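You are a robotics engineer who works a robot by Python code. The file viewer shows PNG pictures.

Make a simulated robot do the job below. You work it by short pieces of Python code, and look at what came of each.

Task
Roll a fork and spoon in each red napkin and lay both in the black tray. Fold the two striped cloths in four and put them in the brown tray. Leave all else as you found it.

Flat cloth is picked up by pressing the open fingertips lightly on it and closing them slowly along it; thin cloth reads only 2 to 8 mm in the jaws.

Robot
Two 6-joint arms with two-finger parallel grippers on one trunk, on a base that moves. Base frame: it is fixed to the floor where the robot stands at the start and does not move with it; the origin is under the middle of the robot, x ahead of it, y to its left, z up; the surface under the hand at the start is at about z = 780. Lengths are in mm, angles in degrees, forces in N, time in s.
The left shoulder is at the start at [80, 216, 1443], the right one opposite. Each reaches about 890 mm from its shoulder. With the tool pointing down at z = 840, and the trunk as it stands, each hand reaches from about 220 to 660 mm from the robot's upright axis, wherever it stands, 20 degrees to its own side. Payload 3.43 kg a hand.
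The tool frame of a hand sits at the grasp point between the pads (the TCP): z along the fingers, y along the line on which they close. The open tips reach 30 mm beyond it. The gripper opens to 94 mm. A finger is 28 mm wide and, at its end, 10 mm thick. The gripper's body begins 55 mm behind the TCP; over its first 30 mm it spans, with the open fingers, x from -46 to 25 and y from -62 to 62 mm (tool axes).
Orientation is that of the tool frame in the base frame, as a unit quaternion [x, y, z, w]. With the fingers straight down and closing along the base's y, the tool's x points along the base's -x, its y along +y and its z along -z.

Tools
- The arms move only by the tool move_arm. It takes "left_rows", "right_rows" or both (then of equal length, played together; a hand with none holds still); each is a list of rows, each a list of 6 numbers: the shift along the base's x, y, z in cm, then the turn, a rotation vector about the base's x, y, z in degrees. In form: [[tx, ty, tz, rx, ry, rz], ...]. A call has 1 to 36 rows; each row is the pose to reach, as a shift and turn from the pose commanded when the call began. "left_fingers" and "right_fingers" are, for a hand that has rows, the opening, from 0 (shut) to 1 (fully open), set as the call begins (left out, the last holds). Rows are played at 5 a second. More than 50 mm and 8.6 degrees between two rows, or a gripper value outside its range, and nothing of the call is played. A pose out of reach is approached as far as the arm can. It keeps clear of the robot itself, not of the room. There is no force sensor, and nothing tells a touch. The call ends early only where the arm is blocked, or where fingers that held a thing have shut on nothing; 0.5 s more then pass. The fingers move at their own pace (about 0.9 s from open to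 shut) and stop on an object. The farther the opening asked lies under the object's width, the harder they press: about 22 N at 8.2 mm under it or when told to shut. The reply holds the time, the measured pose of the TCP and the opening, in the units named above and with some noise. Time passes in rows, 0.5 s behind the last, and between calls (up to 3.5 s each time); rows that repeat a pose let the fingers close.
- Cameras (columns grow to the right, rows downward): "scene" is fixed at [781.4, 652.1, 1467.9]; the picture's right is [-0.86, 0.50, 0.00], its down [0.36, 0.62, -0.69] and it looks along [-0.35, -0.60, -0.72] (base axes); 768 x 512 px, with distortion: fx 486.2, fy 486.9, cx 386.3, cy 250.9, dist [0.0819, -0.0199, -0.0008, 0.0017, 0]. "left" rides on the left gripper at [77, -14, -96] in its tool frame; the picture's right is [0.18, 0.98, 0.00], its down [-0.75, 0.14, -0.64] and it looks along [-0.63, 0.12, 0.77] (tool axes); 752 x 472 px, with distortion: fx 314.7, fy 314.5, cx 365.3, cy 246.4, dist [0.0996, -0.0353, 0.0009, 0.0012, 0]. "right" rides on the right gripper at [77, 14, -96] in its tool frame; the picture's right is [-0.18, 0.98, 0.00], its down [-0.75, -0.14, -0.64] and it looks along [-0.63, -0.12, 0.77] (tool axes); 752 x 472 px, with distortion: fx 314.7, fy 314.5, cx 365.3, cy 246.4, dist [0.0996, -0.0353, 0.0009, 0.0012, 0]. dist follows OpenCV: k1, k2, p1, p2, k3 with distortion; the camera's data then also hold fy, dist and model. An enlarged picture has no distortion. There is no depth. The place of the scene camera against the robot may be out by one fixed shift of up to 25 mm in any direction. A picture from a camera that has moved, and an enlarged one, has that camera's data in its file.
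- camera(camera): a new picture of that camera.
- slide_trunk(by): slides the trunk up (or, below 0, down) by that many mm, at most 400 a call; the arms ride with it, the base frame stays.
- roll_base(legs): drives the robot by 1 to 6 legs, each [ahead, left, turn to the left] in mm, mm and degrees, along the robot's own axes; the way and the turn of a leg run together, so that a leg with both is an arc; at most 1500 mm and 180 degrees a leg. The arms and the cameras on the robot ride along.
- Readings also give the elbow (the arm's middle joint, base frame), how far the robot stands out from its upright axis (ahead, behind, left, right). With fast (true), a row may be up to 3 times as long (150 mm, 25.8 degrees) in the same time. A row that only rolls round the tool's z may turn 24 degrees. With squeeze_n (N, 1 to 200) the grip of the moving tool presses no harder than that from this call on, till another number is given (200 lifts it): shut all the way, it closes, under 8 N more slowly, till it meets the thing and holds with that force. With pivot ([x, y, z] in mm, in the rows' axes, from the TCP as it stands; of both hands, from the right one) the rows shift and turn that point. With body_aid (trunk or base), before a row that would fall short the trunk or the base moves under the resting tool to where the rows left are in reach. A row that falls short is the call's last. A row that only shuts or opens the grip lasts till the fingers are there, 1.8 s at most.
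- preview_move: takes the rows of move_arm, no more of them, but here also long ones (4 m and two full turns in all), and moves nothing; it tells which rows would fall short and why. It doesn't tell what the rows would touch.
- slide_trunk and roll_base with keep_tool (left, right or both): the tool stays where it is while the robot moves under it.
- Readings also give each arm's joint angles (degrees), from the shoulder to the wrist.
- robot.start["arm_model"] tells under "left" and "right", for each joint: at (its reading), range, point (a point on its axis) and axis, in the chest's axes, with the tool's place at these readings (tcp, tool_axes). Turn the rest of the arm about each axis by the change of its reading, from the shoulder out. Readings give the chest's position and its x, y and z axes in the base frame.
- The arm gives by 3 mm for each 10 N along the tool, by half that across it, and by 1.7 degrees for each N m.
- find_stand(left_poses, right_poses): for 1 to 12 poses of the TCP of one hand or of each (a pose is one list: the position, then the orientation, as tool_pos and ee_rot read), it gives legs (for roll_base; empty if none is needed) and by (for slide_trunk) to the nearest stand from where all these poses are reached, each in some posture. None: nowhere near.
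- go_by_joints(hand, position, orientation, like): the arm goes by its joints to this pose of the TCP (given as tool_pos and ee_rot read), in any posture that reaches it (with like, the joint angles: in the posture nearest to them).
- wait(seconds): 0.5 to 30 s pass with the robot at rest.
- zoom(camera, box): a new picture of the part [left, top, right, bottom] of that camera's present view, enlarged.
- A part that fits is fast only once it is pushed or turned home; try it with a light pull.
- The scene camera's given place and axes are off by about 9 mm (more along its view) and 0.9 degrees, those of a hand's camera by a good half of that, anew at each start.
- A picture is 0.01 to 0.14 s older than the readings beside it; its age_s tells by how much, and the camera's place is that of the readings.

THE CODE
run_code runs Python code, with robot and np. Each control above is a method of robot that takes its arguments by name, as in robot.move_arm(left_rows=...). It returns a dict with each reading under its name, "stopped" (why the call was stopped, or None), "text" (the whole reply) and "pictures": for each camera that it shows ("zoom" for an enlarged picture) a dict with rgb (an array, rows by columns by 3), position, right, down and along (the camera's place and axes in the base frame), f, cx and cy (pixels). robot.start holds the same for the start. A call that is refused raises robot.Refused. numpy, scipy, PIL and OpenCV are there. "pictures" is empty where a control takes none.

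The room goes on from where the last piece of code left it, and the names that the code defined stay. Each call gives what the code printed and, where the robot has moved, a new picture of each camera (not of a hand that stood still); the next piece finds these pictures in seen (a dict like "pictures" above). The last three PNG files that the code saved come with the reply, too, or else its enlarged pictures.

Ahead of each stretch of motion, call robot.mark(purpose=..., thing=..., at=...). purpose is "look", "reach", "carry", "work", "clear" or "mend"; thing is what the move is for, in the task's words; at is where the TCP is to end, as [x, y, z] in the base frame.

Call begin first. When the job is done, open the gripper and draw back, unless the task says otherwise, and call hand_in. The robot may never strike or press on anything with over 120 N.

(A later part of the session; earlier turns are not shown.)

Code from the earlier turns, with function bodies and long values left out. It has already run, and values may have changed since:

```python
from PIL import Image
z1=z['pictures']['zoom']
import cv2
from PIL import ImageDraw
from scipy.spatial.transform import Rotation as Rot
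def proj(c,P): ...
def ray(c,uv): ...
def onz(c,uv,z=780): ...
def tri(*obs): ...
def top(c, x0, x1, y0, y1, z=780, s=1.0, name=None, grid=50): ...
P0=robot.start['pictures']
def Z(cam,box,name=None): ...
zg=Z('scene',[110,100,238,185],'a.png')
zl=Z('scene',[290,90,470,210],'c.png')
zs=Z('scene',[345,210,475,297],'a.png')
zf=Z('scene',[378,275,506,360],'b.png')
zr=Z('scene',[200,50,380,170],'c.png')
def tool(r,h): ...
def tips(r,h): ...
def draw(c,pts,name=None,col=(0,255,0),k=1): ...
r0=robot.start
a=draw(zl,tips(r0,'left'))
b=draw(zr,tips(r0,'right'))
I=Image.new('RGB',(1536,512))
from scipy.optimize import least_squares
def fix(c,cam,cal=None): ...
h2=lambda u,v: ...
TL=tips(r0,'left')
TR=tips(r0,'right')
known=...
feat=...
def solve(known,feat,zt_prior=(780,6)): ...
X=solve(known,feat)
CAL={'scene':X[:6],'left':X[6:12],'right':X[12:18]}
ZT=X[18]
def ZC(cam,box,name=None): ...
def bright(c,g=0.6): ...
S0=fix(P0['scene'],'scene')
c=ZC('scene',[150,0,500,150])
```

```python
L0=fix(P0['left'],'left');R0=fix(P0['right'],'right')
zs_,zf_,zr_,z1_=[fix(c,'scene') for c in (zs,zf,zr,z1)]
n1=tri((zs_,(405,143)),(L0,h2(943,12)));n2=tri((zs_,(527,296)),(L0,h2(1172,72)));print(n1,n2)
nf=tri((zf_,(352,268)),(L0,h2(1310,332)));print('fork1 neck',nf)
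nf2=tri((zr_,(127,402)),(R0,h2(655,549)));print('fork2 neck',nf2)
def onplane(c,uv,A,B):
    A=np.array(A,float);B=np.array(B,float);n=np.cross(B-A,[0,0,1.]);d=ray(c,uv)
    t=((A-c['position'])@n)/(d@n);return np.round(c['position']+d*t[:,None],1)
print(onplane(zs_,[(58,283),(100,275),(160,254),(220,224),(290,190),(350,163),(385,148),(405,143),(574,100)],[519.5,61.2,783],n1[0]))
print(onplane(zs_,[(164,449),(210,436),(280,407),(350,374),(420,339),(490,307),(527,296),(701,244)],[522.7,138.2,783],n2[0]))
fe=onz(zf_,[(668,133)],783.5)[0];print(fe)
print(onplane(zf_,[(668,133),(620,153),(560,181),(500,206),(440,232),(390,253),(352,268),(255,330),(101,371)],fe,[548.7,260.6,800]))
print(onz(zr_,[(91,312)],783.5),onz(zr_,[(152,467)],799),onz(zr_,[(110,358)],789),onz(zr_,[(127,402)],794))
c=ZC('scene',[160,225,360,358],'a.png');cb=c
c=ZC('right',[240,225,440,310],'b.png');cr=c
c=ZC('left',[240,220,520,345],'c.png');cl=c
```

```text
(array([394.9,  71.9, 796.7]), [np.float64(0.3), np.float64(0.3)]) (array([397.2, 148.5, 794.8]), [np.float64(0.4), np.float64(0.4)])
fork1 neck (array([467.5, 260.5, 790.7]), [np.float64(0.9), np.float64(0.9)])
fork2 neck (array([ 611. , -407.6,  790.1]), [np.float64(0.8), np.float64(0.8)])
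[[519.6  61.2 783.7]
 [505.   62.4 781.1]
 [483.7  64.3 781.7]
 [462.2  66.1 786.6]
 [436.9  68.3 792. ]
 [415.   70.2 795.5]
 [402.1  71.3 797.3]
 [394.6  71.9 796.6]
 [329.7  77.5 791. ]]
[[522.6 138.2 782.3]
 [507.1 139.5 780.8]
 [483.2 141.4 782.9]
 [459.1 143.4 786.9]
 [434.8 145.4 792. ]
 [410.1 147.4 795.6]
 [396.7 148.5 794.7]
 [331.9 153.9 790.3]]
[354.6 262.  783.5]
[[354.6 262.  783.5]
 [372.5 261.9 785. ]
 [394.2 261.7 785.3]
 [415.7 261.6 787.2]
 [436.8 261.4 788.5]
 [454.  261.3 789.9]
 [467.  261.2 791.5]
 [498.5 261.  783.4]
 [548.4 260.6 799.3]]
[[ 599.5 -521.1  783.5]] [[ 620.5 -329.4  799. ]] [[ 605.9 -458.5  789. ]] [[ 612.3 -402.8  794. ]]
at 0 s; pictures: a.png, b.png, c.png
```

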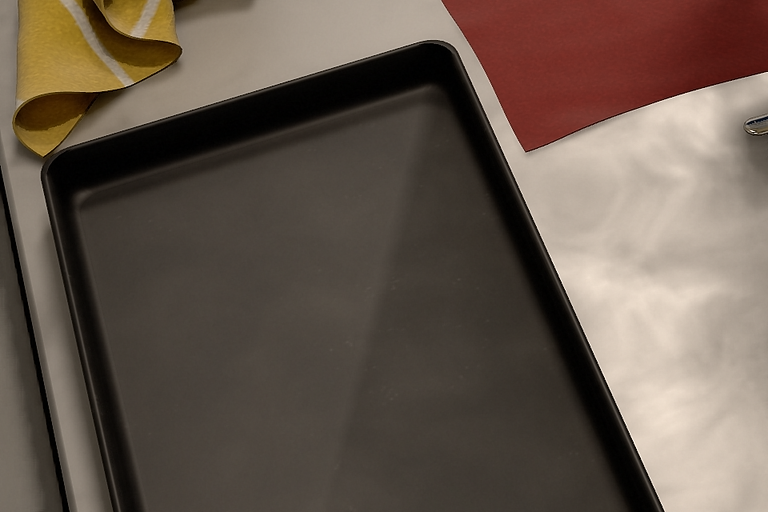

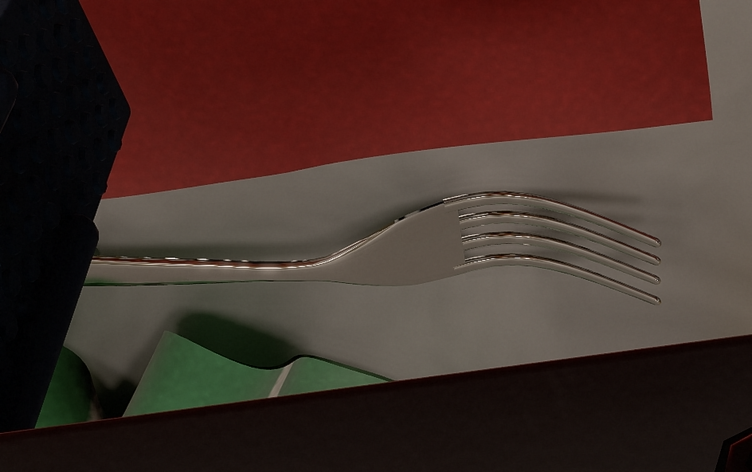

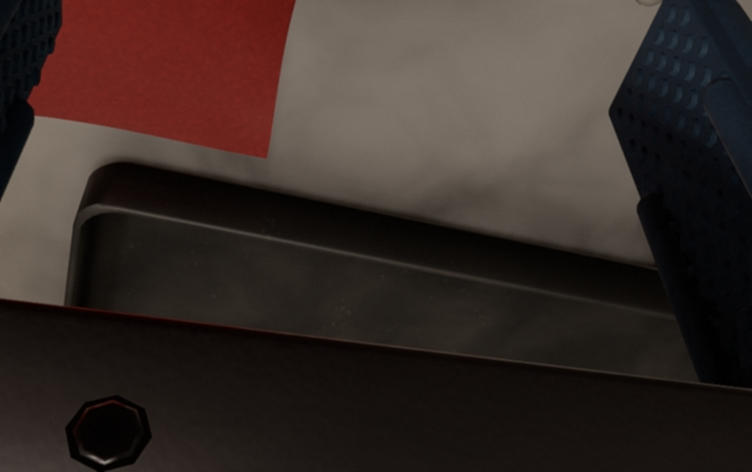

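```python
print('tray corner',tri((cb,(450,45)),(cl,(85,208))),'base',onz(cl,[(110,163),(270,190),(600,260),(88,180)],781))
zg_=fix(zg,'scene');print('green corner',tri((zg_,(641,221)),(cr,(165,331))))
AM=robot.start['arm_model']
def fk(h,q):
    m=AM[h];R=np.eye(3);t=np.zeros(3);pts=[]
    for i in range(7):
        a=np.array(m['axis'][i]);p=np.array(m['point'][i]);pts.append(R@p+t)
        if i==2: continue
        Ri=Rot.from_rotvec(a/np.linalg.norm(a)*np.radians(q[i]-m['at'][i])).as_matrix()
        t=R@(p-Ri@p)+t;R=R@Ri
    return R@np.array(m['tcp'])+t,R@np.array(m['tool_axes']).T,pts
IDX=[0,1,3,4,5,6]
def ik(h,p,R,base=(0,0,0),cz=1443,q0=None):
    Rb=Rot.from_euler('z',base[2],degrees=True)
    pl=Rb.inv().apply(np.array(p,float)-[base[0],base[1],cz]);Rl=(Rb.inv()*R)
    q0=np.array(AM[h]['at'] if q0 is None else q0,float);rg=np.array(AM[h]['range'])[IDX]
    def res(x):
        q=np.zeros(7);q[IDX]=x;P,M,_=fk(h,q)
        return np.r_[P-pl,200*(Rot.from_matrix(M)*Rl.inv()).as_rotvec()]
    s=least_squares(res,np.clip(q0[IDX],rg[:,0]+.1,rg[:,1]-.1),bounds=(rg[:,0],rg[:,1]),xtol=1e-4,ftol=1e-5)
    q=np.zeros(7);q[IDX]=s.x
    return q,float(np.linalg.norm(s.fun))
DOWN=Rot.from_quat([0,1,0,0])
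def Rz(a):return Rot.from_euler('z',a,degrees=True)
def rv(ax,a):ax=np.array(ax,float);return Rot.from_rotvec(ax/np.linalg.norm(ax)*np.radians(a))
ANG=-5.2
U=Rz(ANG).apply([1,0,0]);V=Rz(ANG).apply([0,1,0]);EZ=np.array([0,0,1.])
def ori(h,tilt=0,ang=None):
    # jaws close along U, camera outward; tilt>0: gripper body leans toward the robot
    a=ANG if ang is None else ang
    return rv(Rz(a).apply([0,1,0]),-tilt)*Rz(a+(-90 if h=='left' else 90))*DOWN
def tcp(tip,R):return np.array(tip,float)-R.apply([0,0,30])
seq={'left':[([417,70,790],Rz(-5)*DOWN),([467,-115,795],ori('left')),([600,-35,781],ori('left')),([425,-20,785],ori('left',35)),([467,-115,781],ori('left')),([420,-110,790],ori('left',55)),([430,-50,785],ori('left',-35)),([400,-50,790],ori('left',0)),([370,-50,795],ori('left',50))],
'right':[([609,-433,783],ori('right')),([467,-115,784],ori('right')),([585,-215,781],ori('right')),([410,-200,785],ori('right',35)),([467,-115,781],ori('right')),([420,-110,790],ori('right',55)),([420,-170,785],ori('right',-35)),([400,-170,790],ori('right',0)),([360,-170,795],ori('right',50))]}
for base,cz in [((0,-110,0),1370),((0,-110,0),1320),((-50,-110,0),1290)]:
  print(base,cz)
  for h in seq:
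    q=None
    for t,R in seq[h]:
        q,e=ik(h,tcp(t,R),R,base,cz,q);print(' ',h,t,np.round(q).astype(int),round(e,1))
```

```text
tray corner (array([631.1, -42.3, 808.5]), [np.float64(2.5), np.float64(2.5)]) base [[634.9 -40.5 781. ]
 [637.6  24.9 781. ]
 [652.6 175.4 781. ]
 [646.1 -49.2 781. ]]
green corner (array([ 626. , -453.3,  789.9]), [np.float64(0.3), np.float64(0.3)])
(0, -110, 0) 1370
  left [417, 70, 790] [  -6   -3    0  103    0 -100    1] 0.0
  left [467, -115, 795] [-30  14   0  83   0 -97 -66] 0.0
  left [600, -35, 781] [-15  33   0  51   0 -84 -80] 0.0
  left [425, -20, 785] [-28 -18   0 108 -15 -58 -63] 0.0
  left [467, -115, 781] [-30  14   0  80   0 -94 -66] 0.0
  left [420, -110, 790] [-53 -15   0  96 -52 -51 -19] 0.0
  left [430, -50, 785] [ -19   29    0   51    9 -114  -75] 0.0
  left [400, -50, 790] [ -26    0    0  100    0 -100  -69] 0.0
  left [370, -50, 795] [-51 -27   0 108 -45 -52 -24] 0.0
  right [609, -433, 783] [ 11  33   0  52   0 -84 -96] 0.0
  right [467, -115, 784] [-29  14   0  82   0 -95 -56] 0.0
  right [585, -215, 781] [-12  28   0  60   0 -88 -72] 0.0
  right [410, -200, 785] [-35 -18   0 108 -24 -64 -44] 0.0
  right [467, -115, 781] [-29  14   0  81   0 -95 -56] 0.0
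  right [420, -110, 790] [-58 -11   0  93 -55 -63  -9] 0.0
  right [420, -170, 785] [ -17   25    0   57   14 -115  -66] 0.0
  right [400, -170, 790] [ -26    0    0  100    0 -100  -59] 0.0
  right [360, -170, 795] [-60 -24   0 106 -49 -66 -11] 0.0
(0, -110, 0) 1320
  left [417, 70, 790] [  -6   -2    0  111    0 -109    1] 0.0
  left [467, -115, 795] [ -30   15    0   91    0 -106  -66] 0.0
  left [600, -35, 781] [-15  31   0  63   0 -94 -80] 0.0
  left [425, -20, 785] [-28 -19   0 117 -14 -67 -65] 0.0
  left [467, -115, 781] [ -30   15    0   88    0 -103  -66] 0.0
  left [420, -110, 790] [-53 -17   0 107 -47 -57 -27] 0.0
  left [430, -50, 785] [ -19   33    0   47    9 -115  -75] 35.7
  left [400, -50, 790] [ -26    1    0  108    0 -109  -69] 0.0
  left [370, -50, 795] [-51 -28   0 118 -41 -58 -31] 0.0
  right [609, -433, 783] [ 11  31   0  63   0 -94 -96] 0.0
  right [467, -115, 784] [ -29   14    0   90    0 -104  -56] 0.0
  right [585, -215, 781] [-12  27   0  70   0 -97 -72] 0.0
  right [410, -200, 785] [-35 -18   0 117 -23 -72 -48] 0.0
  right [467, -115, 781] [ -29   14    0   90    0 -104  -56] 0.0
  right [420, -110, 790] [-57 -12   0 103 -52 -68 -17] 0.0
  right [420, -170, 785] [ -17   25    0   61   15 -115  -64] 39.1
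  right [400, -170, 790] [ -26    1    0  108    0 -109  -59] 0.0
  right [360, -170, 795] [-60 -25   0 116 -47 -72 -18] 0.0
(-50, -110, 0) 1290
  left [417, 70, 790] [  -5    7    0  106    0 -113    0] 0.0
  left [467, -115, 795] [ -27   23    0   84    0 -107  -68] 0.0
  left [600, -35, 781] [-14  42   0  50   0 -92 -81] 0.0
  left [425, -20, 785] [-23 -11   0 116 -11 -72 -72] 0.0
  left [467, -115, 781] [ -27   23    0   82    0 -105  -68] 0.0
  left [420, -110, 790] [-45 -12   0 108 -39 -56 -40] 0.0
  left [430, -50, 785] [ -17   45    0   33    8 -115  -77] 24.0
  left [400, -50, 790] [ -23    9    0  103    0 -112  -72] 0.0
  left [370, -50, 795] [-41 -23   0 120 -32 -58 -47] 0.0
  right [609, -433, 783] [ 11  42   0  49   0 -92 -95] 0.0
  right [467, -115, 784] [ -26   22    0   84    0 -106  -59] 0.0
  right [585, -215, 781] [-11  37   0  59   0 -96 -74] 0.0
  right [410, -200, 785] [-29 -11   0 117 -19 -76 -56] 0.0
  right [467, -115, 781] [ -26   22    0   83    0 -105  -59] 0.0
  right [420, -110, 790] [-50  -8   0 104 -47 -66 -27] 0.0
  right [420, -170, 785] [ -15   42    0   37   13 -115  -68] 32.7
  right [400, -170, 790] [ -23    9    0  103    0 -112  -62] 0.0
  right [360, -170, 795] [-49 -20   0 118 -41 -69 -31] 0.0
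at 0 s; pictures: none, as the robot has not moved
```

```python
from scipy.interpolate import PchipInterpolator
CMD={};LAST={'r':robot.start};HS=('left','right')
def sync(r,hs=HS):
    LAST['r']=r
    for h in hs: CMD[h]=tool(r,h)
sync(robot.start)
def status(r):
    LAST['r']=r;s='t=%.1f stop=%s base=%s cz=%.0f'%(r['time_s'],r['stopped'],r['robot x, y, heading'],r['chest position'][2])
    for h in HS:
        p,R=tool(r,h);s+='\n %s tip=%s gap=%.1f err=%s %.1fdeg q=%s'%(h,np.round(p+R.apply([0,0,30]),1),r[h+'_finger_gap'],np.round(p-CMD[h][0],1),np.degrees((R*CMD[h][1].inv()).magnitude()),np.round(r[h+'_joint angles']).astype(int))
    print(s)
def tipof(h):
    p,R=CMD[h];return p+R.apply([0,0,30])
def plan(left=None,right=None,v=200,w=40,acc=500):
    # waypoints: (fingertip centre, rotation or None); v: speed per segment
    W={h:x for h,x in (('left',left),('right',right)) if x}
    n=max(len(x) for x in W.values());v=np.broadcast_to(np.array(v,float),(n,))
    P={};Q={}
    for h,x in W.items():
        x=list(x)+[x[-1]]*(n-len(x));P[h]=[tipof(h)];Q[h]=[CMD[h][1]]
        for t,R in x: P[h].append(np.array(t,float));Q[h].append(Q[h][-1] if R is None else R)
    def seg(h,i):
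        a=np.degrees((Q[h][i+1]*Q[h][i].inv()).magnitude())
        return max(np.linalg.norm(P[h][i+1]-P[h][i])/v[i],a/w,1e-3)
    T=np.r_[0,np.cumsum([max(seg(h,i) for h in W) for i in range(n)])]
    t=np.linspace(0,T[-1],600);si=np.clip(np.searchsorted(T,t,'right')-1,0,n-1)
    PP={};RR={};dt=np.full(599,1e-6)
    for h in W:
        PP[h]=PchipInterpolator(T,np.array(P[h]))(t)
        Rv=Rot.identity(600)*Q[h][0]
        ang=np.array([(Q[h][i+1]*Q[h][i].inv()).as_rotvec() for i in range(n)])
        cum=np.r_[0,np.cumsum(np.linalg.norm(ang,axis=1))];c=PchipInterpolator(T,cum)(t)
        fr=np.clip((c-cum[si])/np.maximum(cum[si+1]-cum[si],1e-9),0,1)
        RR[h]=Rot.from_rotvec(ang[si]*fr[:,None])*Rot.concatenate([Q[h][i] for i in si])
        tc=PP[h]-RR[h].apply([0,0,30])
        d=np.maximum(np.linalg.norm(np.diff(tc,axis=0),axis=1),np.linalg.norm(np.diff(PP[h],axis=0),axis=1))
        dr=(RR[h][:-1].inv()*RR[h][1:]).as_rotvec()
        dt=np.maximum(dt,np.maximum(d/np.minimum(v[si[:-1]],235),np.degrees(np.linalg.norm(dr,axis=1))/w))
    s=np.r_[0,np.cumsum(dt)];D=s[-1];ta=min(0.5,D)
    N=int(np.ceil((D+ta)/0.2));TT=N*0.2;tt=np.arange(1,N+1)*0.2;vm=D/(TT-ta)
    ss=np.where(tt<ta,vm*tt**2/2/ta,np.where(tt>TT-ta,D-vm*(TT-tt)**2/2/ta,vm*(tt-ta/2)))
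    idx=np.clip(np.round(np.interp(ss,s,np.arange(600))).astype(int),0,599);idx[-1]=599
    return {h:[(PP[h][i]-RR[h][int(i)].apply([0,0,30]),RR[h][int(i)]) for i in idx] for h in W}
def rows(h,poses):
    p0,R0_=CMD[h]
    return [[float(a) for a in np.r_[(p-p0)/10,np.degrees((R*R0_.inv()).as_rotvec())]] for p,R in poses]
def play(pl,lf=None,rf=None,quiet=False,**kw):
    N=len(next(iter(pl.values())));k=int(np.ceil(N/36));step=int(np.ceil(N/k))
    for a in range(0,N,step):
        args=dict(kw)
        for h in pl: args[h+'_rows']=rows(h,pl[h][a:a+step])
        if a==0:
            if lf is not None: args['left_fingers']=lf/94.
            if rf is not None: args['right_fingers']=rf/94.
        r=robot.move_arm(**args)
        if r['stopped']:
            print('STOPPED',r['text']);sync(r,list(pl));status(r);raise RuntimeError('stopped')
        for h in pl: CMD[h]=pl[h][a:a+step][-1]
    LAST['r']=r
    if not quiet: status(r)
    return r
def go(left=None,right=None,lf=None,rf=None,v=200,w=40,quiet=False,**kw):
    return play(plan(left,right,v,w),lf,rf,quiet,**kw)
def prev(left=None,right=None,v=200,w=40):
    pl=plan(left,right,v,w);N=len(next(iter(pl.values())));ix=np.unique(np.round(np.linspace(0,N-1,min(N,36))).astype(int))
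    r=robot.preview_move(**{h+'_rows':rows(h,[pl[h][i] for i in ix]) for h in pl});print(N,'rows:',r['text'][:700])
def grip(lf=None,rf=None,n=1,**kw):
    pl={h:[CMD[h]]*n for h,f in (('left',lf),('right',rf)) if f is not None}
    return play(pl,lf,rf,**kw)
def mark(p,thing,at): robot.mark(purpose=p,thing=thing,at=[float(a) for a in at])
def cam(name): return fix(robot.camera(camera=name)['pictures'][name],name)
A=lambda *a:np.array(a,float)
mark('reach','spoon and fork for the first red napkin',[417,70,850])
r=robot.roll_base(legs=[[0,-110,0]]);sync(r);status(r)
r=robot.slide_trunk(by=-65,keep_tool='right');sync(r);status(r)
RS=Rz(-4.9)*DOWN;RF=ori('right',0,-6.25)
prev(left=[(A(417.4,70,822),RS)],right=[(A(609,-428,822),RF)])
```

```text
t=1.4 stop=None base=[4.0, -107.0, -0.2] cz=1443
 left tip=[460.6 -83.  920.2] gap=94.0 err=[0. 0. 0.] 0.0deg q=[ -27   12    0   95    0 -107   27]
 right tip=[ 490.3 -458.5  867.7] gap=94.0 err=[0. 0. 0.] 0.0deg q=[ 18  12   0  85   0 -98 -18]
t=3.0 stop=None base=[4.0, -107.0, -0.2] cz=1379
 left tip=[461.  -86.2 855.9] gap=94.0 err=[0. 0. 0.] 0.0deg q=[ -27   12    0   95    0 -107   27]
 right tip=[ 490.5 -461.6  867. ] gap=94.0 err=[0. 0. 0.] 0.0deg q=[  18   13    0   95    0 -109  -18]
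13 rows: every row is in reach
at 3 s; pictures: scene, right, left
```

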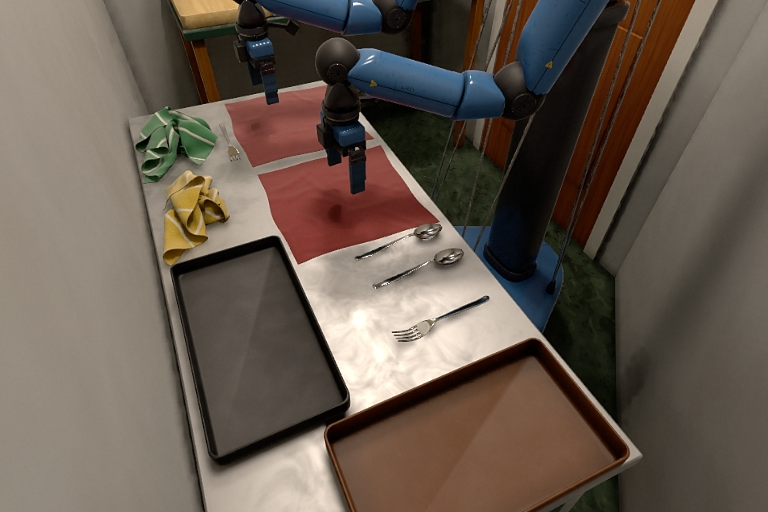

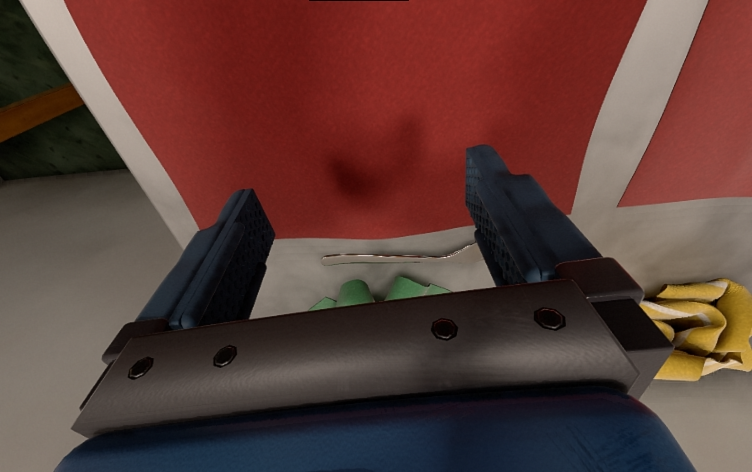

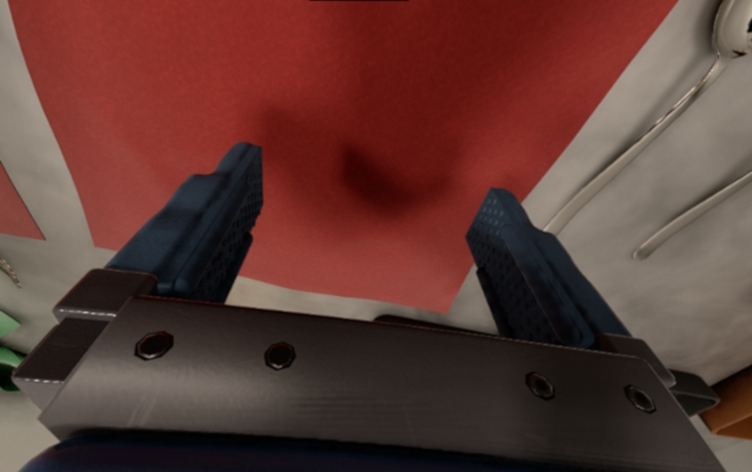

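```python
mark('reach','spoon and fork for the first red napkin',[417,70,850])
r=go(left=[(A(422,55,842),RS),(A(417.4,70,818),RS)],right=[(A(600,-431,842),RF),(A(609,-428,818),RF)],lf=26,rf=22,v=[200,100])
Ls=fix(r['pictures']['left'],'left');Rs=fix(r['pictures']['right'],'right')
a=top(Ls,320,540,0,160,z=793,s=3,grid=10);b=top(Rs,560,660,-540,-310,z=789,s=3,grid=10)
I=Image.new('RGB',(1200,660));I.paste(a,(0,0));I.paste(b,(490,0));I.save('a.png')
c=ZC('scene',[180,80,460,270]);draw(c,np.r_[tips(r,'left'),tips(r,'right')],'b.png')
```

```text
t=6.5 stop=None base=[4.0, -107.0, -0.2] cz=1379
 left tip=[416.9  70.4 817.4] gap=25.8 err=[-0.5  0.4 -0.6] 0.1deg q=[  -6   -3    0  106    0 -103    1]
 right tip=[ 608.6 -427.7  817.5] gap=22.1 err=[-0.3  0.3 -0.5] 0.3deg q=[ 11  32   0  58   0 -90 -94]
Traceback (most recent call last):
  File "code11", line 4, in <module>
    Ls=fix(r['pictures']['left'],'left');Rs=fix(r['pictures']['right'],'right')
           ~~~~~~~~~~~~~^^^^^^^^
KeyError: 'left'
at 6 s; pictures: scene, right, left
```

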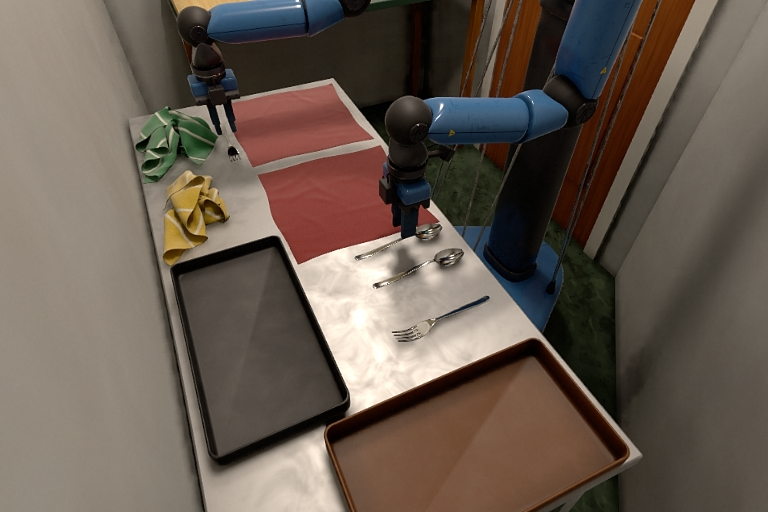

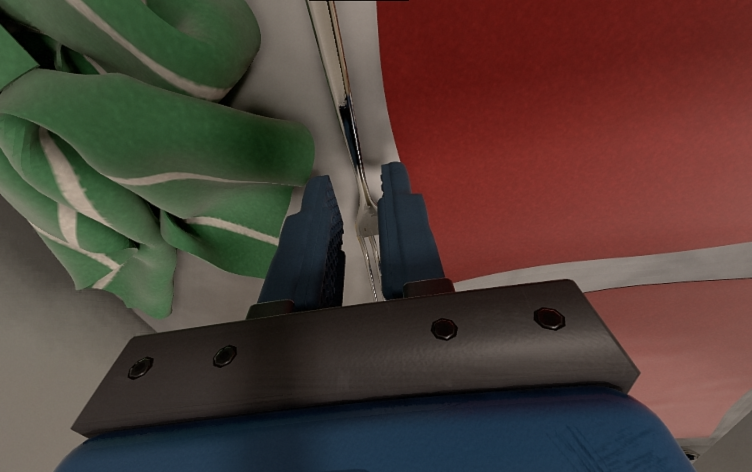

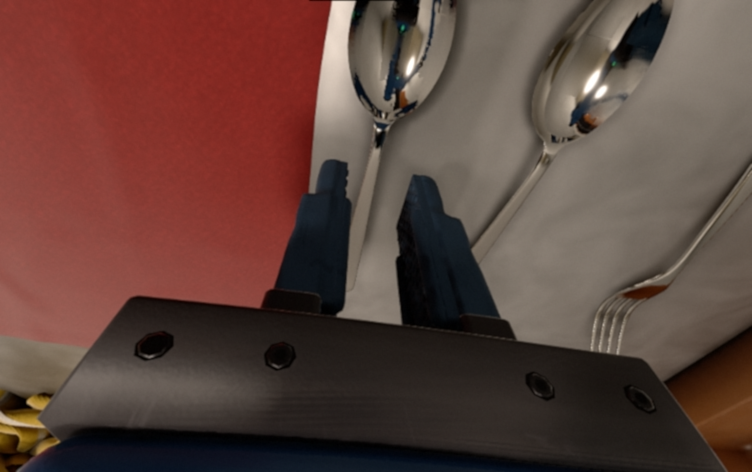

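```python
Ls=fix(seen['left'],'left');Rs=fix(seen['right'],'right')
a=top(Ls,320,540,0,160,z=794,s=3,grid=10);b=top(Rs,560,660,-540,-310,z=789,s=3,grid=10)
I=Image.new('RGB',(1200,660));I.paste(a,(0,0));I.paste(b,(490,0));I.save('a.png')
c=ZC('scene',[180,80,460,270]);draw(c,np.r_[tips(r,'left'),tips(r,'right')],'b.png',k=2)
```

```text
at 6 s; pictures: a.png, b.png
```

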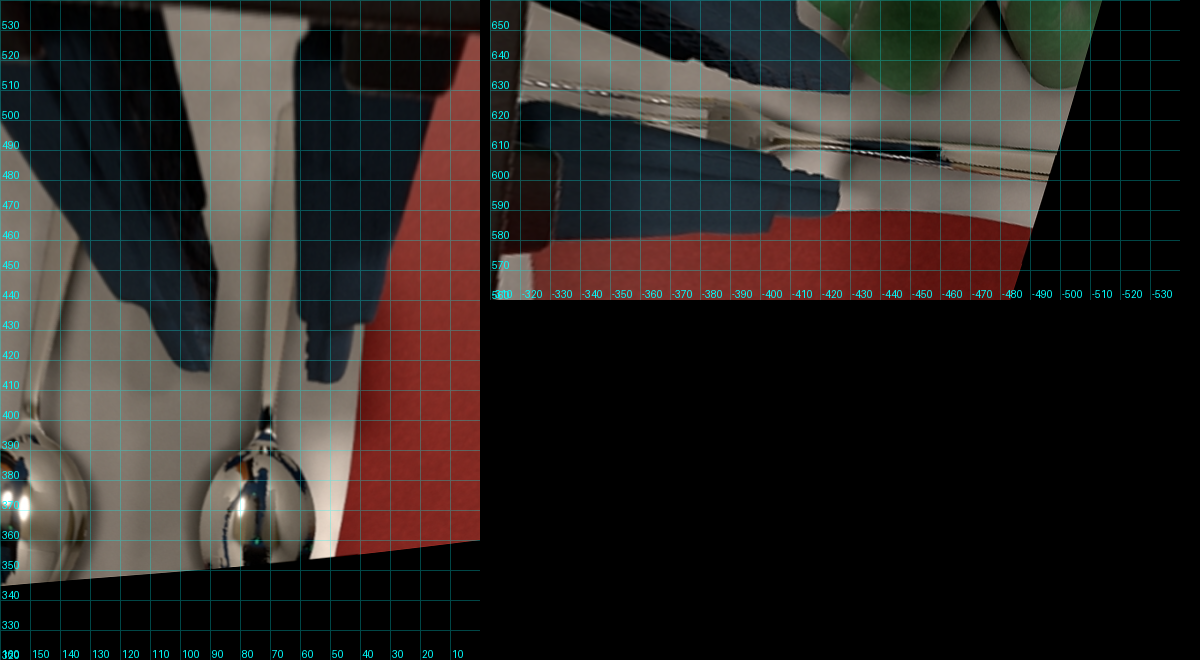

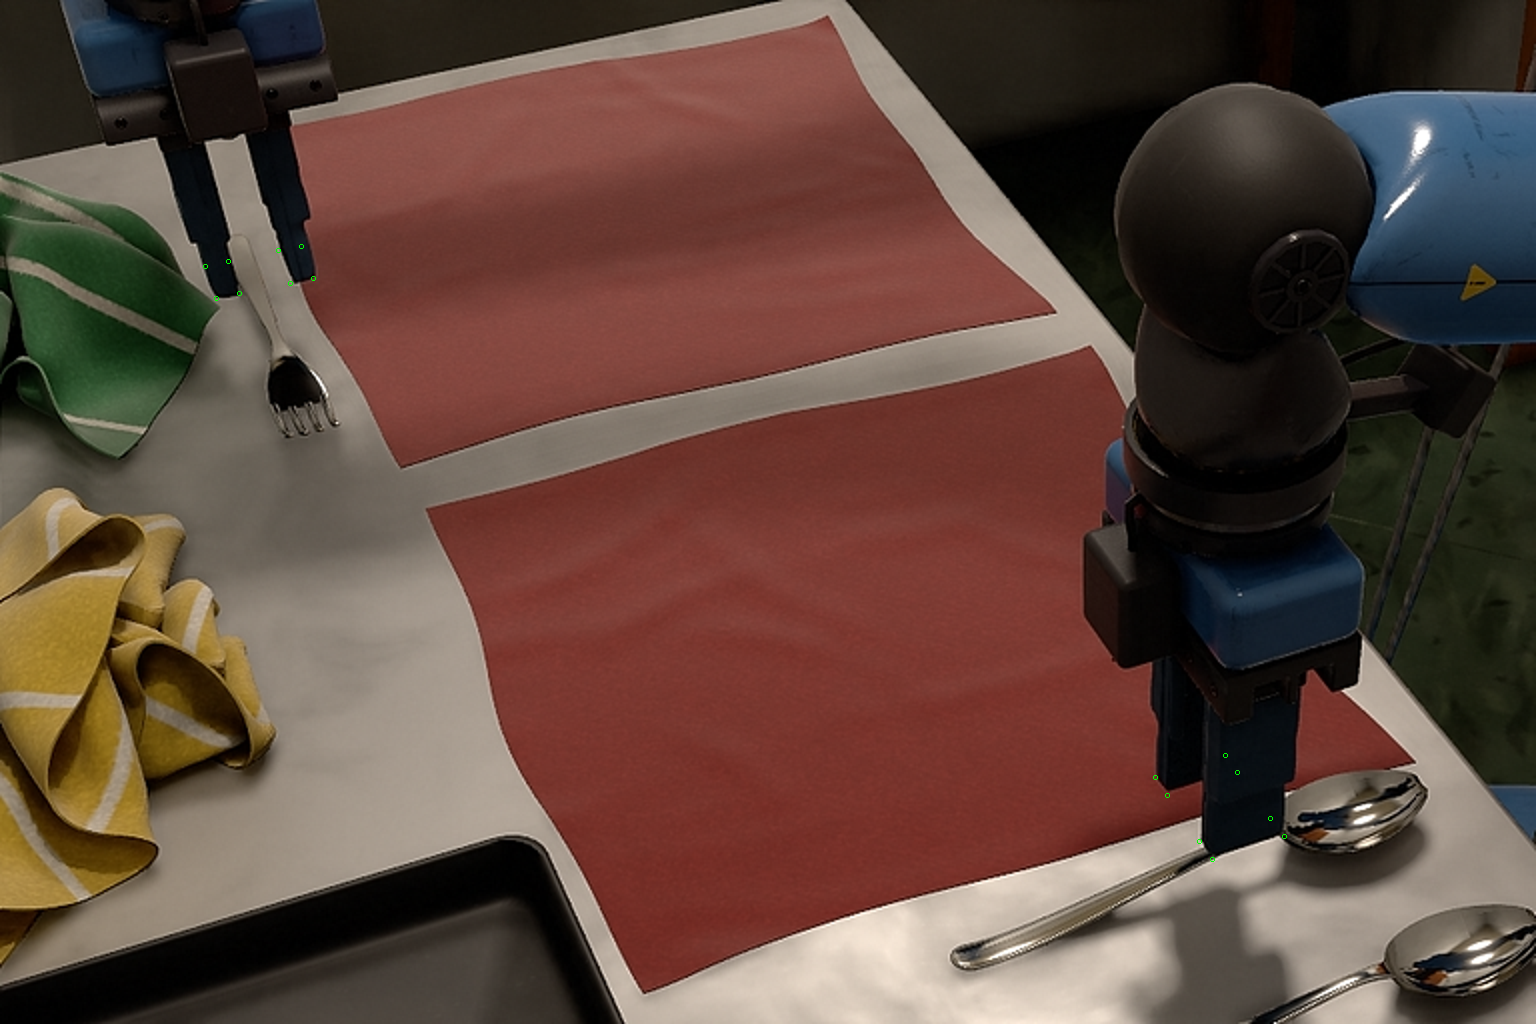

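```python
mark('reach','spoon and fork for the first red napkin',[417.4,70,819.5])
go(left=[(A(417.4,70,789.8),RS)],right=[(A(609.8,-428,784),RF)],v=70)
grip(lf=0,rf=0)
CA=A(467,-115.6,0)
mark('carry','fork and spoon onto the first red napkin',CA+5*V+[0,0,815])
go(left=[(A(417.4,70,815),RS),(A(430,75,840),Rz(-30)*DOWN),(A(455,70,845),Rz(-80)*DOWN),(A(460,65,845),ori('left'))],
   right=[(A(607,-427,812),RF),(A(570,-345,835),RF),(CA+A(8,-15,828),ori('right')),(CA+5*V+[0,0,800],ori('right'))],v=[100,200,200,100])
c=ZC('scene',[230,110,450,270],'b.png')
```

```text
t=7.7 stop=None base=[4.0, -107.0, -0.2] cz=1379
 left tip=[417.2  70.6 789.3] gap=25.8 err=[-0.2  0.6 -0.5] 0.1deg q=[ -6  -3   0 101   0 -98   1]
 right tip=[ 609.6 -428.2  783.6] gap=22.1 err=[-0.1 -0.2 -0.4] 0.3deg q=[ 11  33   0  49   0 -83 -94]
t=8.7 stop=None base=[4.0, -107.0, -0.2] cz=1379
 left tip=[416.8  69.6 788.9] gap=6.0 err=[-0.6 -0.4 -0.9] 0.1deg q=[ -6  -3   0 101   0 -98   1]
 right tip=[ 609.3 -427.7  783.5] gap=6.5 err=[-0.5  0.3 -0.5] 0.3deg q=[ 11  33   0  50   0 -83 -95]
t=12.4 stop=None base=[4.0, -107.0, -0.2] cz=1379
 left tip=[459.9  65.1 844.3] gap=6.0 err=[-0.1  0.1 -0.7] 0.1deg q=[  -6    5    0  102    0 -107  -89]
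 right tip=[ 467.1 -110.1  799.6] gap=6.6 err=[-0.4  0.4 -0.4] 0.3deg q=[-29  14   0  83   0 -96 -56]
at 12 s; pictures: scene, right, left, b.png
```

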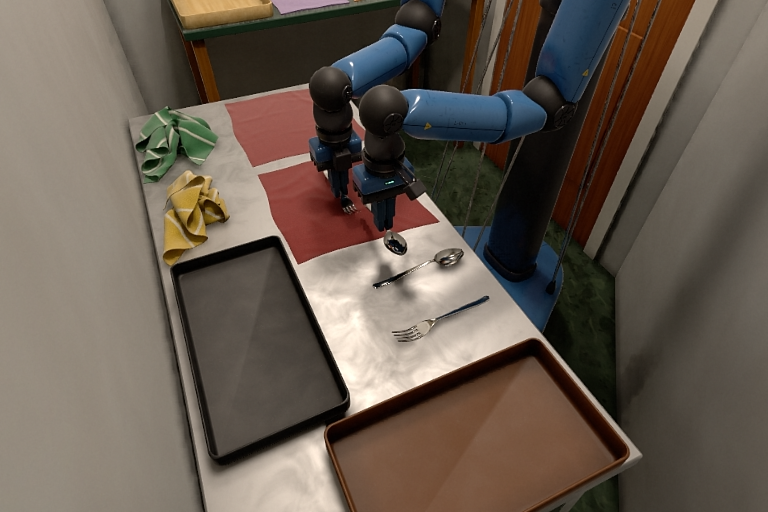

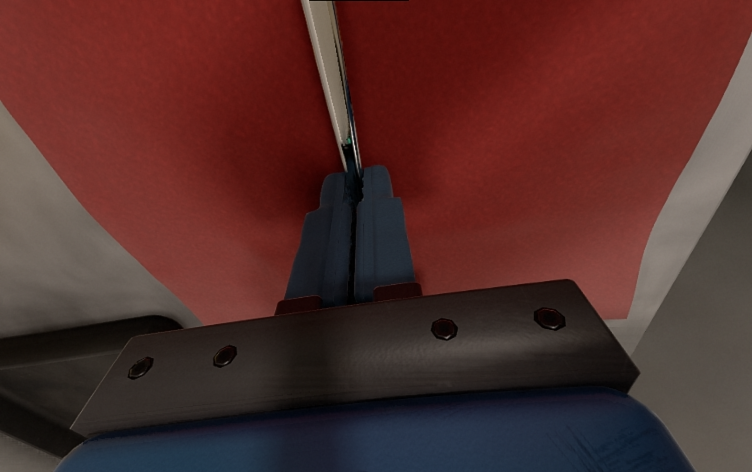

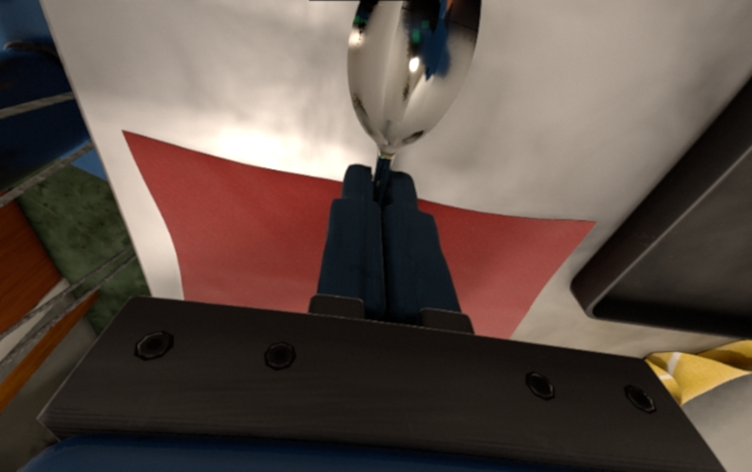

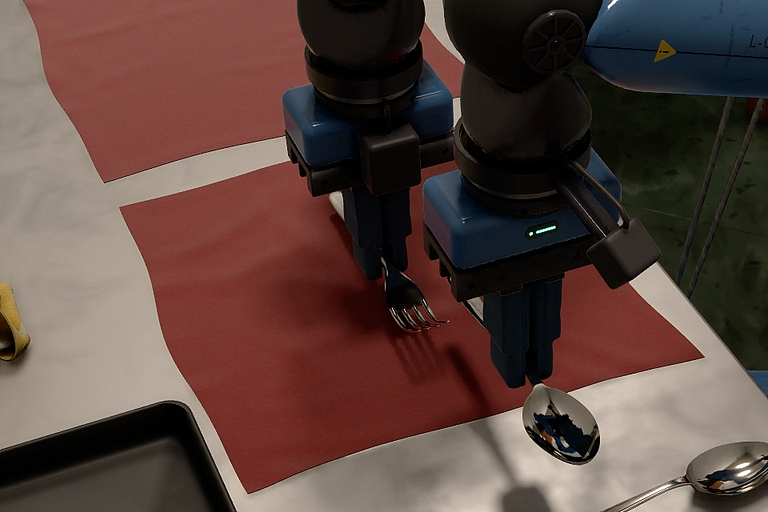

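```python
mark('carry','fork onto the first red napkin',CA+5*V+[0,0,815.5])
go(right=[(CA+5*V+[0,0,785.5],None)],v=50)
grip(rf=30)
mark('carry','spoon onto the first red napkin',CA+[0,0,840])
go(right=[(CA+5*V+[0,0,815],None),(A(520,-200,835),None),(A(572,-228,825),None),(A(574,-226,820),None)],
   left=[(A(460,60,845),None),(A(463,-20,842),None),(CA+[0,8,830],None),(CA+[0,0,812],None)],v=[100,200,200,80])
c=ZC('scene',[230,110,450,270],'b.png')
Ls=cam('left');top(Ls,400,540,-220,20,z=786,s=3,grid=10,name='a.png')
```

```text
t=13.2 stop=None base=[4.0, -107.0, -0.2] cz=1379
 left tip=[459.6  65.4 844.3] gap=6.0 err=[-0.4  0.4 -0.7] 0.1deg q=[  -6    5    0  103    0 -107  -89]
 right tip=[ 467.4 -110.2  785.1] gap=6.6 err=[-0.1  0.4 -0.4] 0.1deg q=[-29  14   0  80   0 -94 -56]
t=14.0 stop=None base=[4.0, -107.0, -0.2] cz=1379
 left tip=[459.6  65.3 844.3] gap=6.0 err=[-0.4  0.3 -0.7] 0.1deg q=[  -6    5    0  103    0 -107  -89]
 right tip=[ 467.7 -110.   784.9] gap=29.5 err=[ 0.2  0.6 -0.6] 0.1deg q=[-29  14   0  80   0 -94 -56]
t=16.5 stop=None base=[3.9, -107.0, -0.2] cz=1379
 left tip=[ 466.8 -115.9  811.2] gap=6.0 err=[-0.2 -0.2 -0.8] 0.3deg q=[-30  14   0  84   0 -98 -65]
 right tip=[ 573.8 -225.3  819. ] gap=29.5 err=[-0.2  0.7 -1. ] 0.1deg q=[-12  25   0  70   0 -95 -74]
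at 17 s; pictures: scene, right, left, b.png, a.png
```

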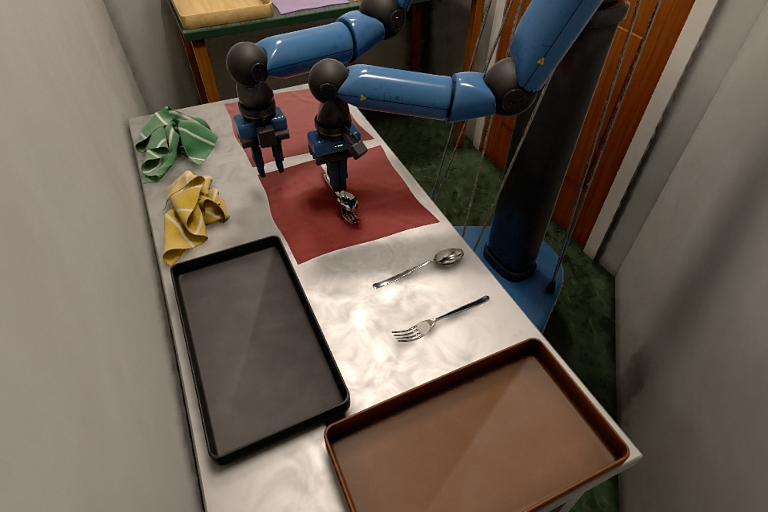

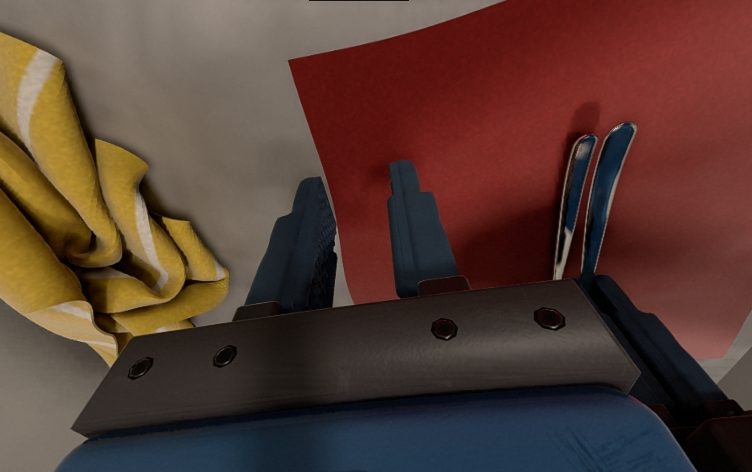

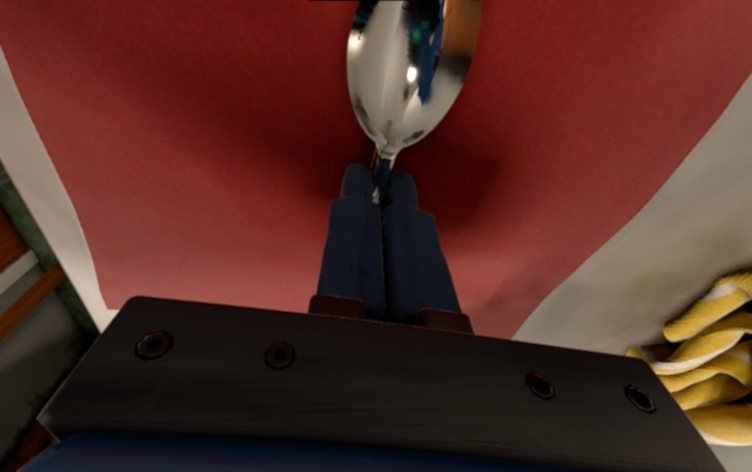

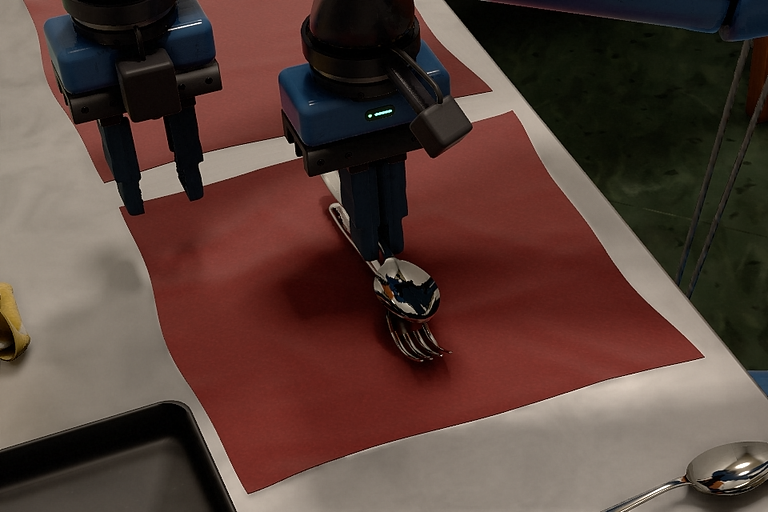

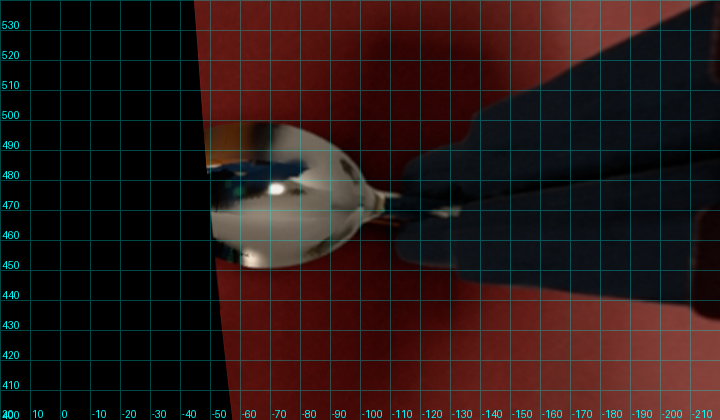

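```python
def redmask(I):
    a=np.asarray(I).astype(float);return (a[...,0]>1.35*a[...,1]+5)&(a[...,0]>1.35*a[...,2]+5)
def faredge(c,ys,x0=520,x1=660):
    out=[]
    for y in ys:
        xs=np.arange(x0,x1,.5);P=np.c_[xs,np.full_like(xs,y),np.full_like(xs,781.5)];uv=proj(c,P).astype(np.float32)
        px=cv2.remap(np.ascontiguousarray(c['rgb']),uv[:,:1].copy(),uv[:,1:].copy(),cv2.INTER_LINEAR)
        m=redmask(px)[:,0];out.append((y,float(xs[m].max()) if m.any() else None))
    return out
print(faredge(z1_,range(10,-280,-20)));print(faredge(z1_,range(-320,-610,-20)))
mark('carry','spoon onto the first red napkin',CA+[0,0,825.5])
go(left=[(CA+[0,0,795.5],None)],v=40)
grip(lf=30)
mark('reach','far edge of the first red napkin',[594,-42,845])
go(left=[(CA+[0,0,822],None),(A(530,-75,838),None),(A(592,-44,826),None),(A(594,-42,820),None)],v=[100,200,200,80])
c=ZC('scene',[230,110,450,270],'b.png')
```

```text
[(10, 619.0), (-10, 617.5), (-30, 616.0), (-50, 615.0), (-70, 615.0), (-90, 615.5), (-110, 615.0), (-130, 613.5), (-150, 610.0), (-170, 605.0), (-190, 600.5), (-210, 597.5), (-230, 595.5), (-250, 594.5), (-270, 592.5)]
[(-320, 591.5), (-340, 590.0), (-360, 588.5), (-380, 587.5), (-400, 587.0), (-420, 587.5), (-440, 587.5), (-460, 586.0), (-480, 582.5), (-500, 578.0), (-520, 573.5), (-540, 570.0), (-560, 568.0), (-580, 566.5), (-600, 565.0)]
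t=17.7 stop=None base=[4.0, -107.0, -0.2] cz=1379
 left tip=[ 466.9 -115.4  796. ] gap=6.0 err=[-0.2  0.2  0.5] 0.2deg q=[-30  14   0  81   0 -96 -65]
 right tip=[ 573.5 -225.4  819.2] gap=29.5 err=[-0.5  0.6 -0.8] 0.1deg q=[-11  24   0  70   0 -95 -74]
t=18.4 stop=None base=[4.0, -107.0, -0.2] cz=1379
 left tip=[ 467.1 -115.6  794.4] gap=30.0 err=[ 0.1  0.  -1.1] 0.1deg q=[-30  14   0  81   0 -95 -65]
 right tip=[ 573.7 -225.4  819. ] gap=29.5 err=[-0.3  0.6 -1. ] 0.1deg q=[-11  25   0  70   0 -95 -74]
t=20.3 stop=None base=[4.0, -107.0, -0.2] cz=1379
 left tip=[593.9 -41.7 819.7] gap=30.0 err=[-0.1  0.3 -0.3] 0.1deg q=[-16  30   0  61   0 -91 -79]
 right tip=[ 573.5 -225.4  819.2] gap=29.5 err=[-0.5  0.6 -0.8] 0.1deg q=[-11  24   0  70   0 -95 -74]
at 20 s; pictures: scene, left, b.png
```

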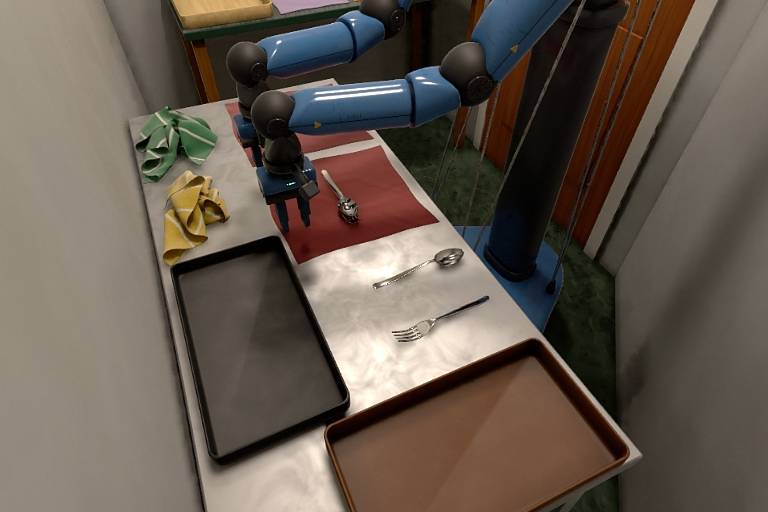

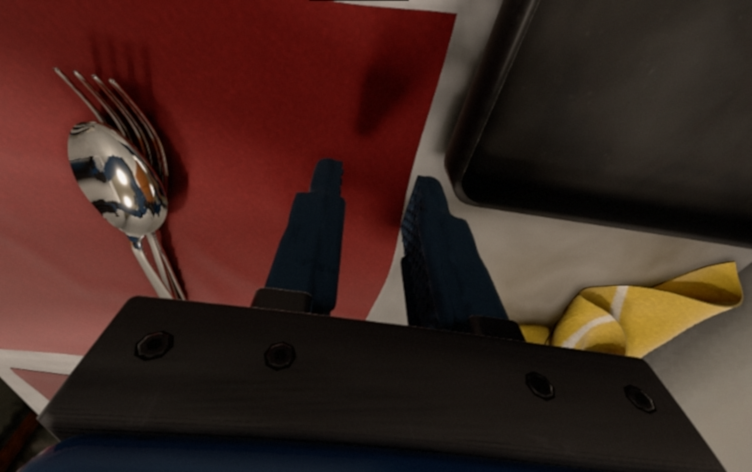

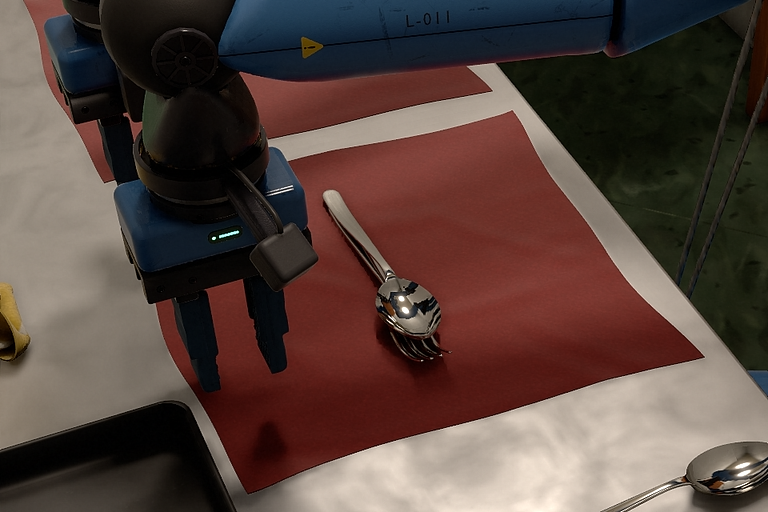

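```python
mark('reach','far edge of the first red napkin',[593.5,-42,811])
PL=A(593.5,-42,0);PR=A(574.5,-222,0)
go(left=[(PL+[0,0,788],None),(PL+[0,0,781],None)],right=[(PR+[0,0,788],None),(PR+[0,0,781],None)],v=[80,25])
```

```text
t=21.7 stop=None base=[4.0, -107.0, -0.2] cz=1379
 left tip=[593.6 -42.2 781.3] gap=29.8 err=[ 0.  -0.2  0.3] 0.2deg q=[-16  32   0  51   0 -83 -79]
 right tip=[ 574.6 -221.6  781.3] gap=29.5 err=[0.1 0.4 0.3] 0.1deg q=[-12  26   0  62   0 -87 -73]
at 22 s; pictures: scene, right, left
```

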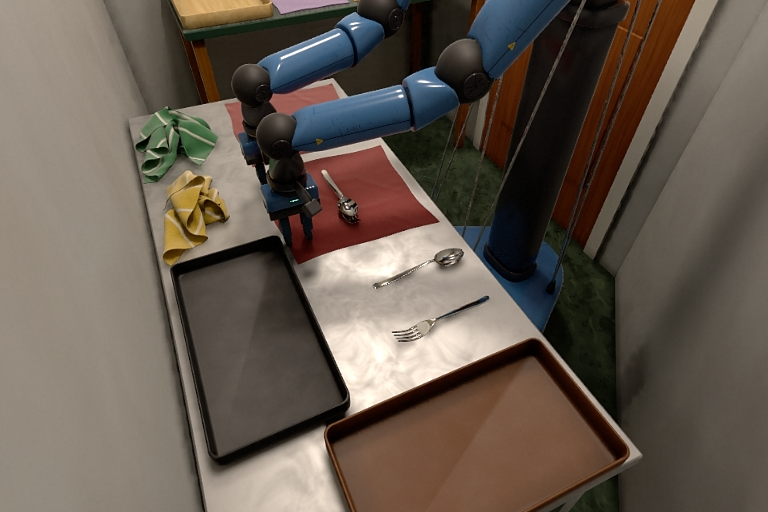

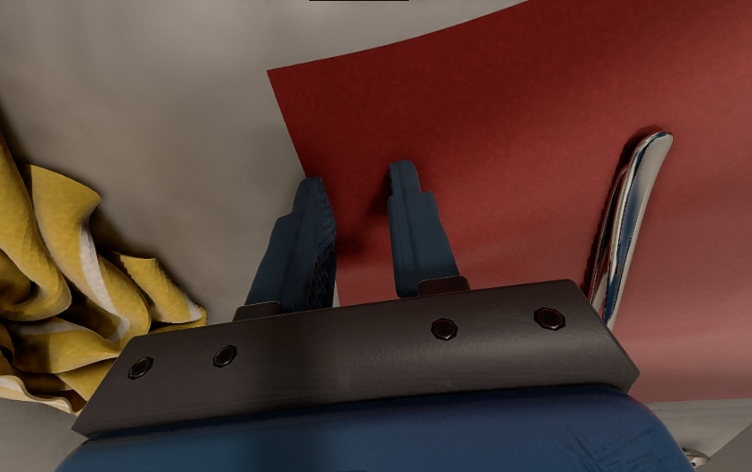

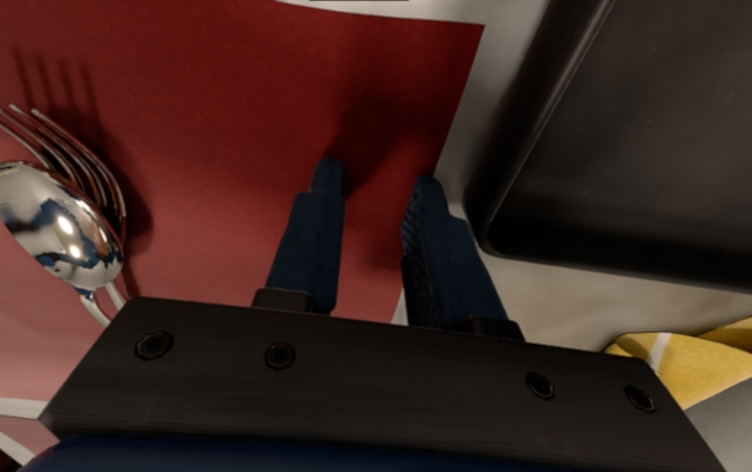

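```python
mark('work','pinch the edge of the first red napkin',[593.5,-42,810.5])
pl={h:[(CMD[h][0]+[0,0,-0.7],CMD[h][1])]*6 for h in HS}
play(pl,lf=0,rf=0,squeeze_n=15)
c=ZC('scene',[230,130,400,280],'b.png')
```

```text
t=24.9 stop=None base=[4.0, -107.0, -0.2] cz=1379
 left tip=[593.1 -42.3 781.3] gap=1.9 err=[-0.5 -0.3  1. ] 0.2deg q=[-16  32   0  52   0 -83 -79]
 right tip=[ 574.2 -221.4  781.2] gap=7.3 err=[-0.5  0.5  0.9] 0.4deg q=[-12  25   0  62   0 -87 -73]
at 25 s; pictures: scene, right, left, b.png
```

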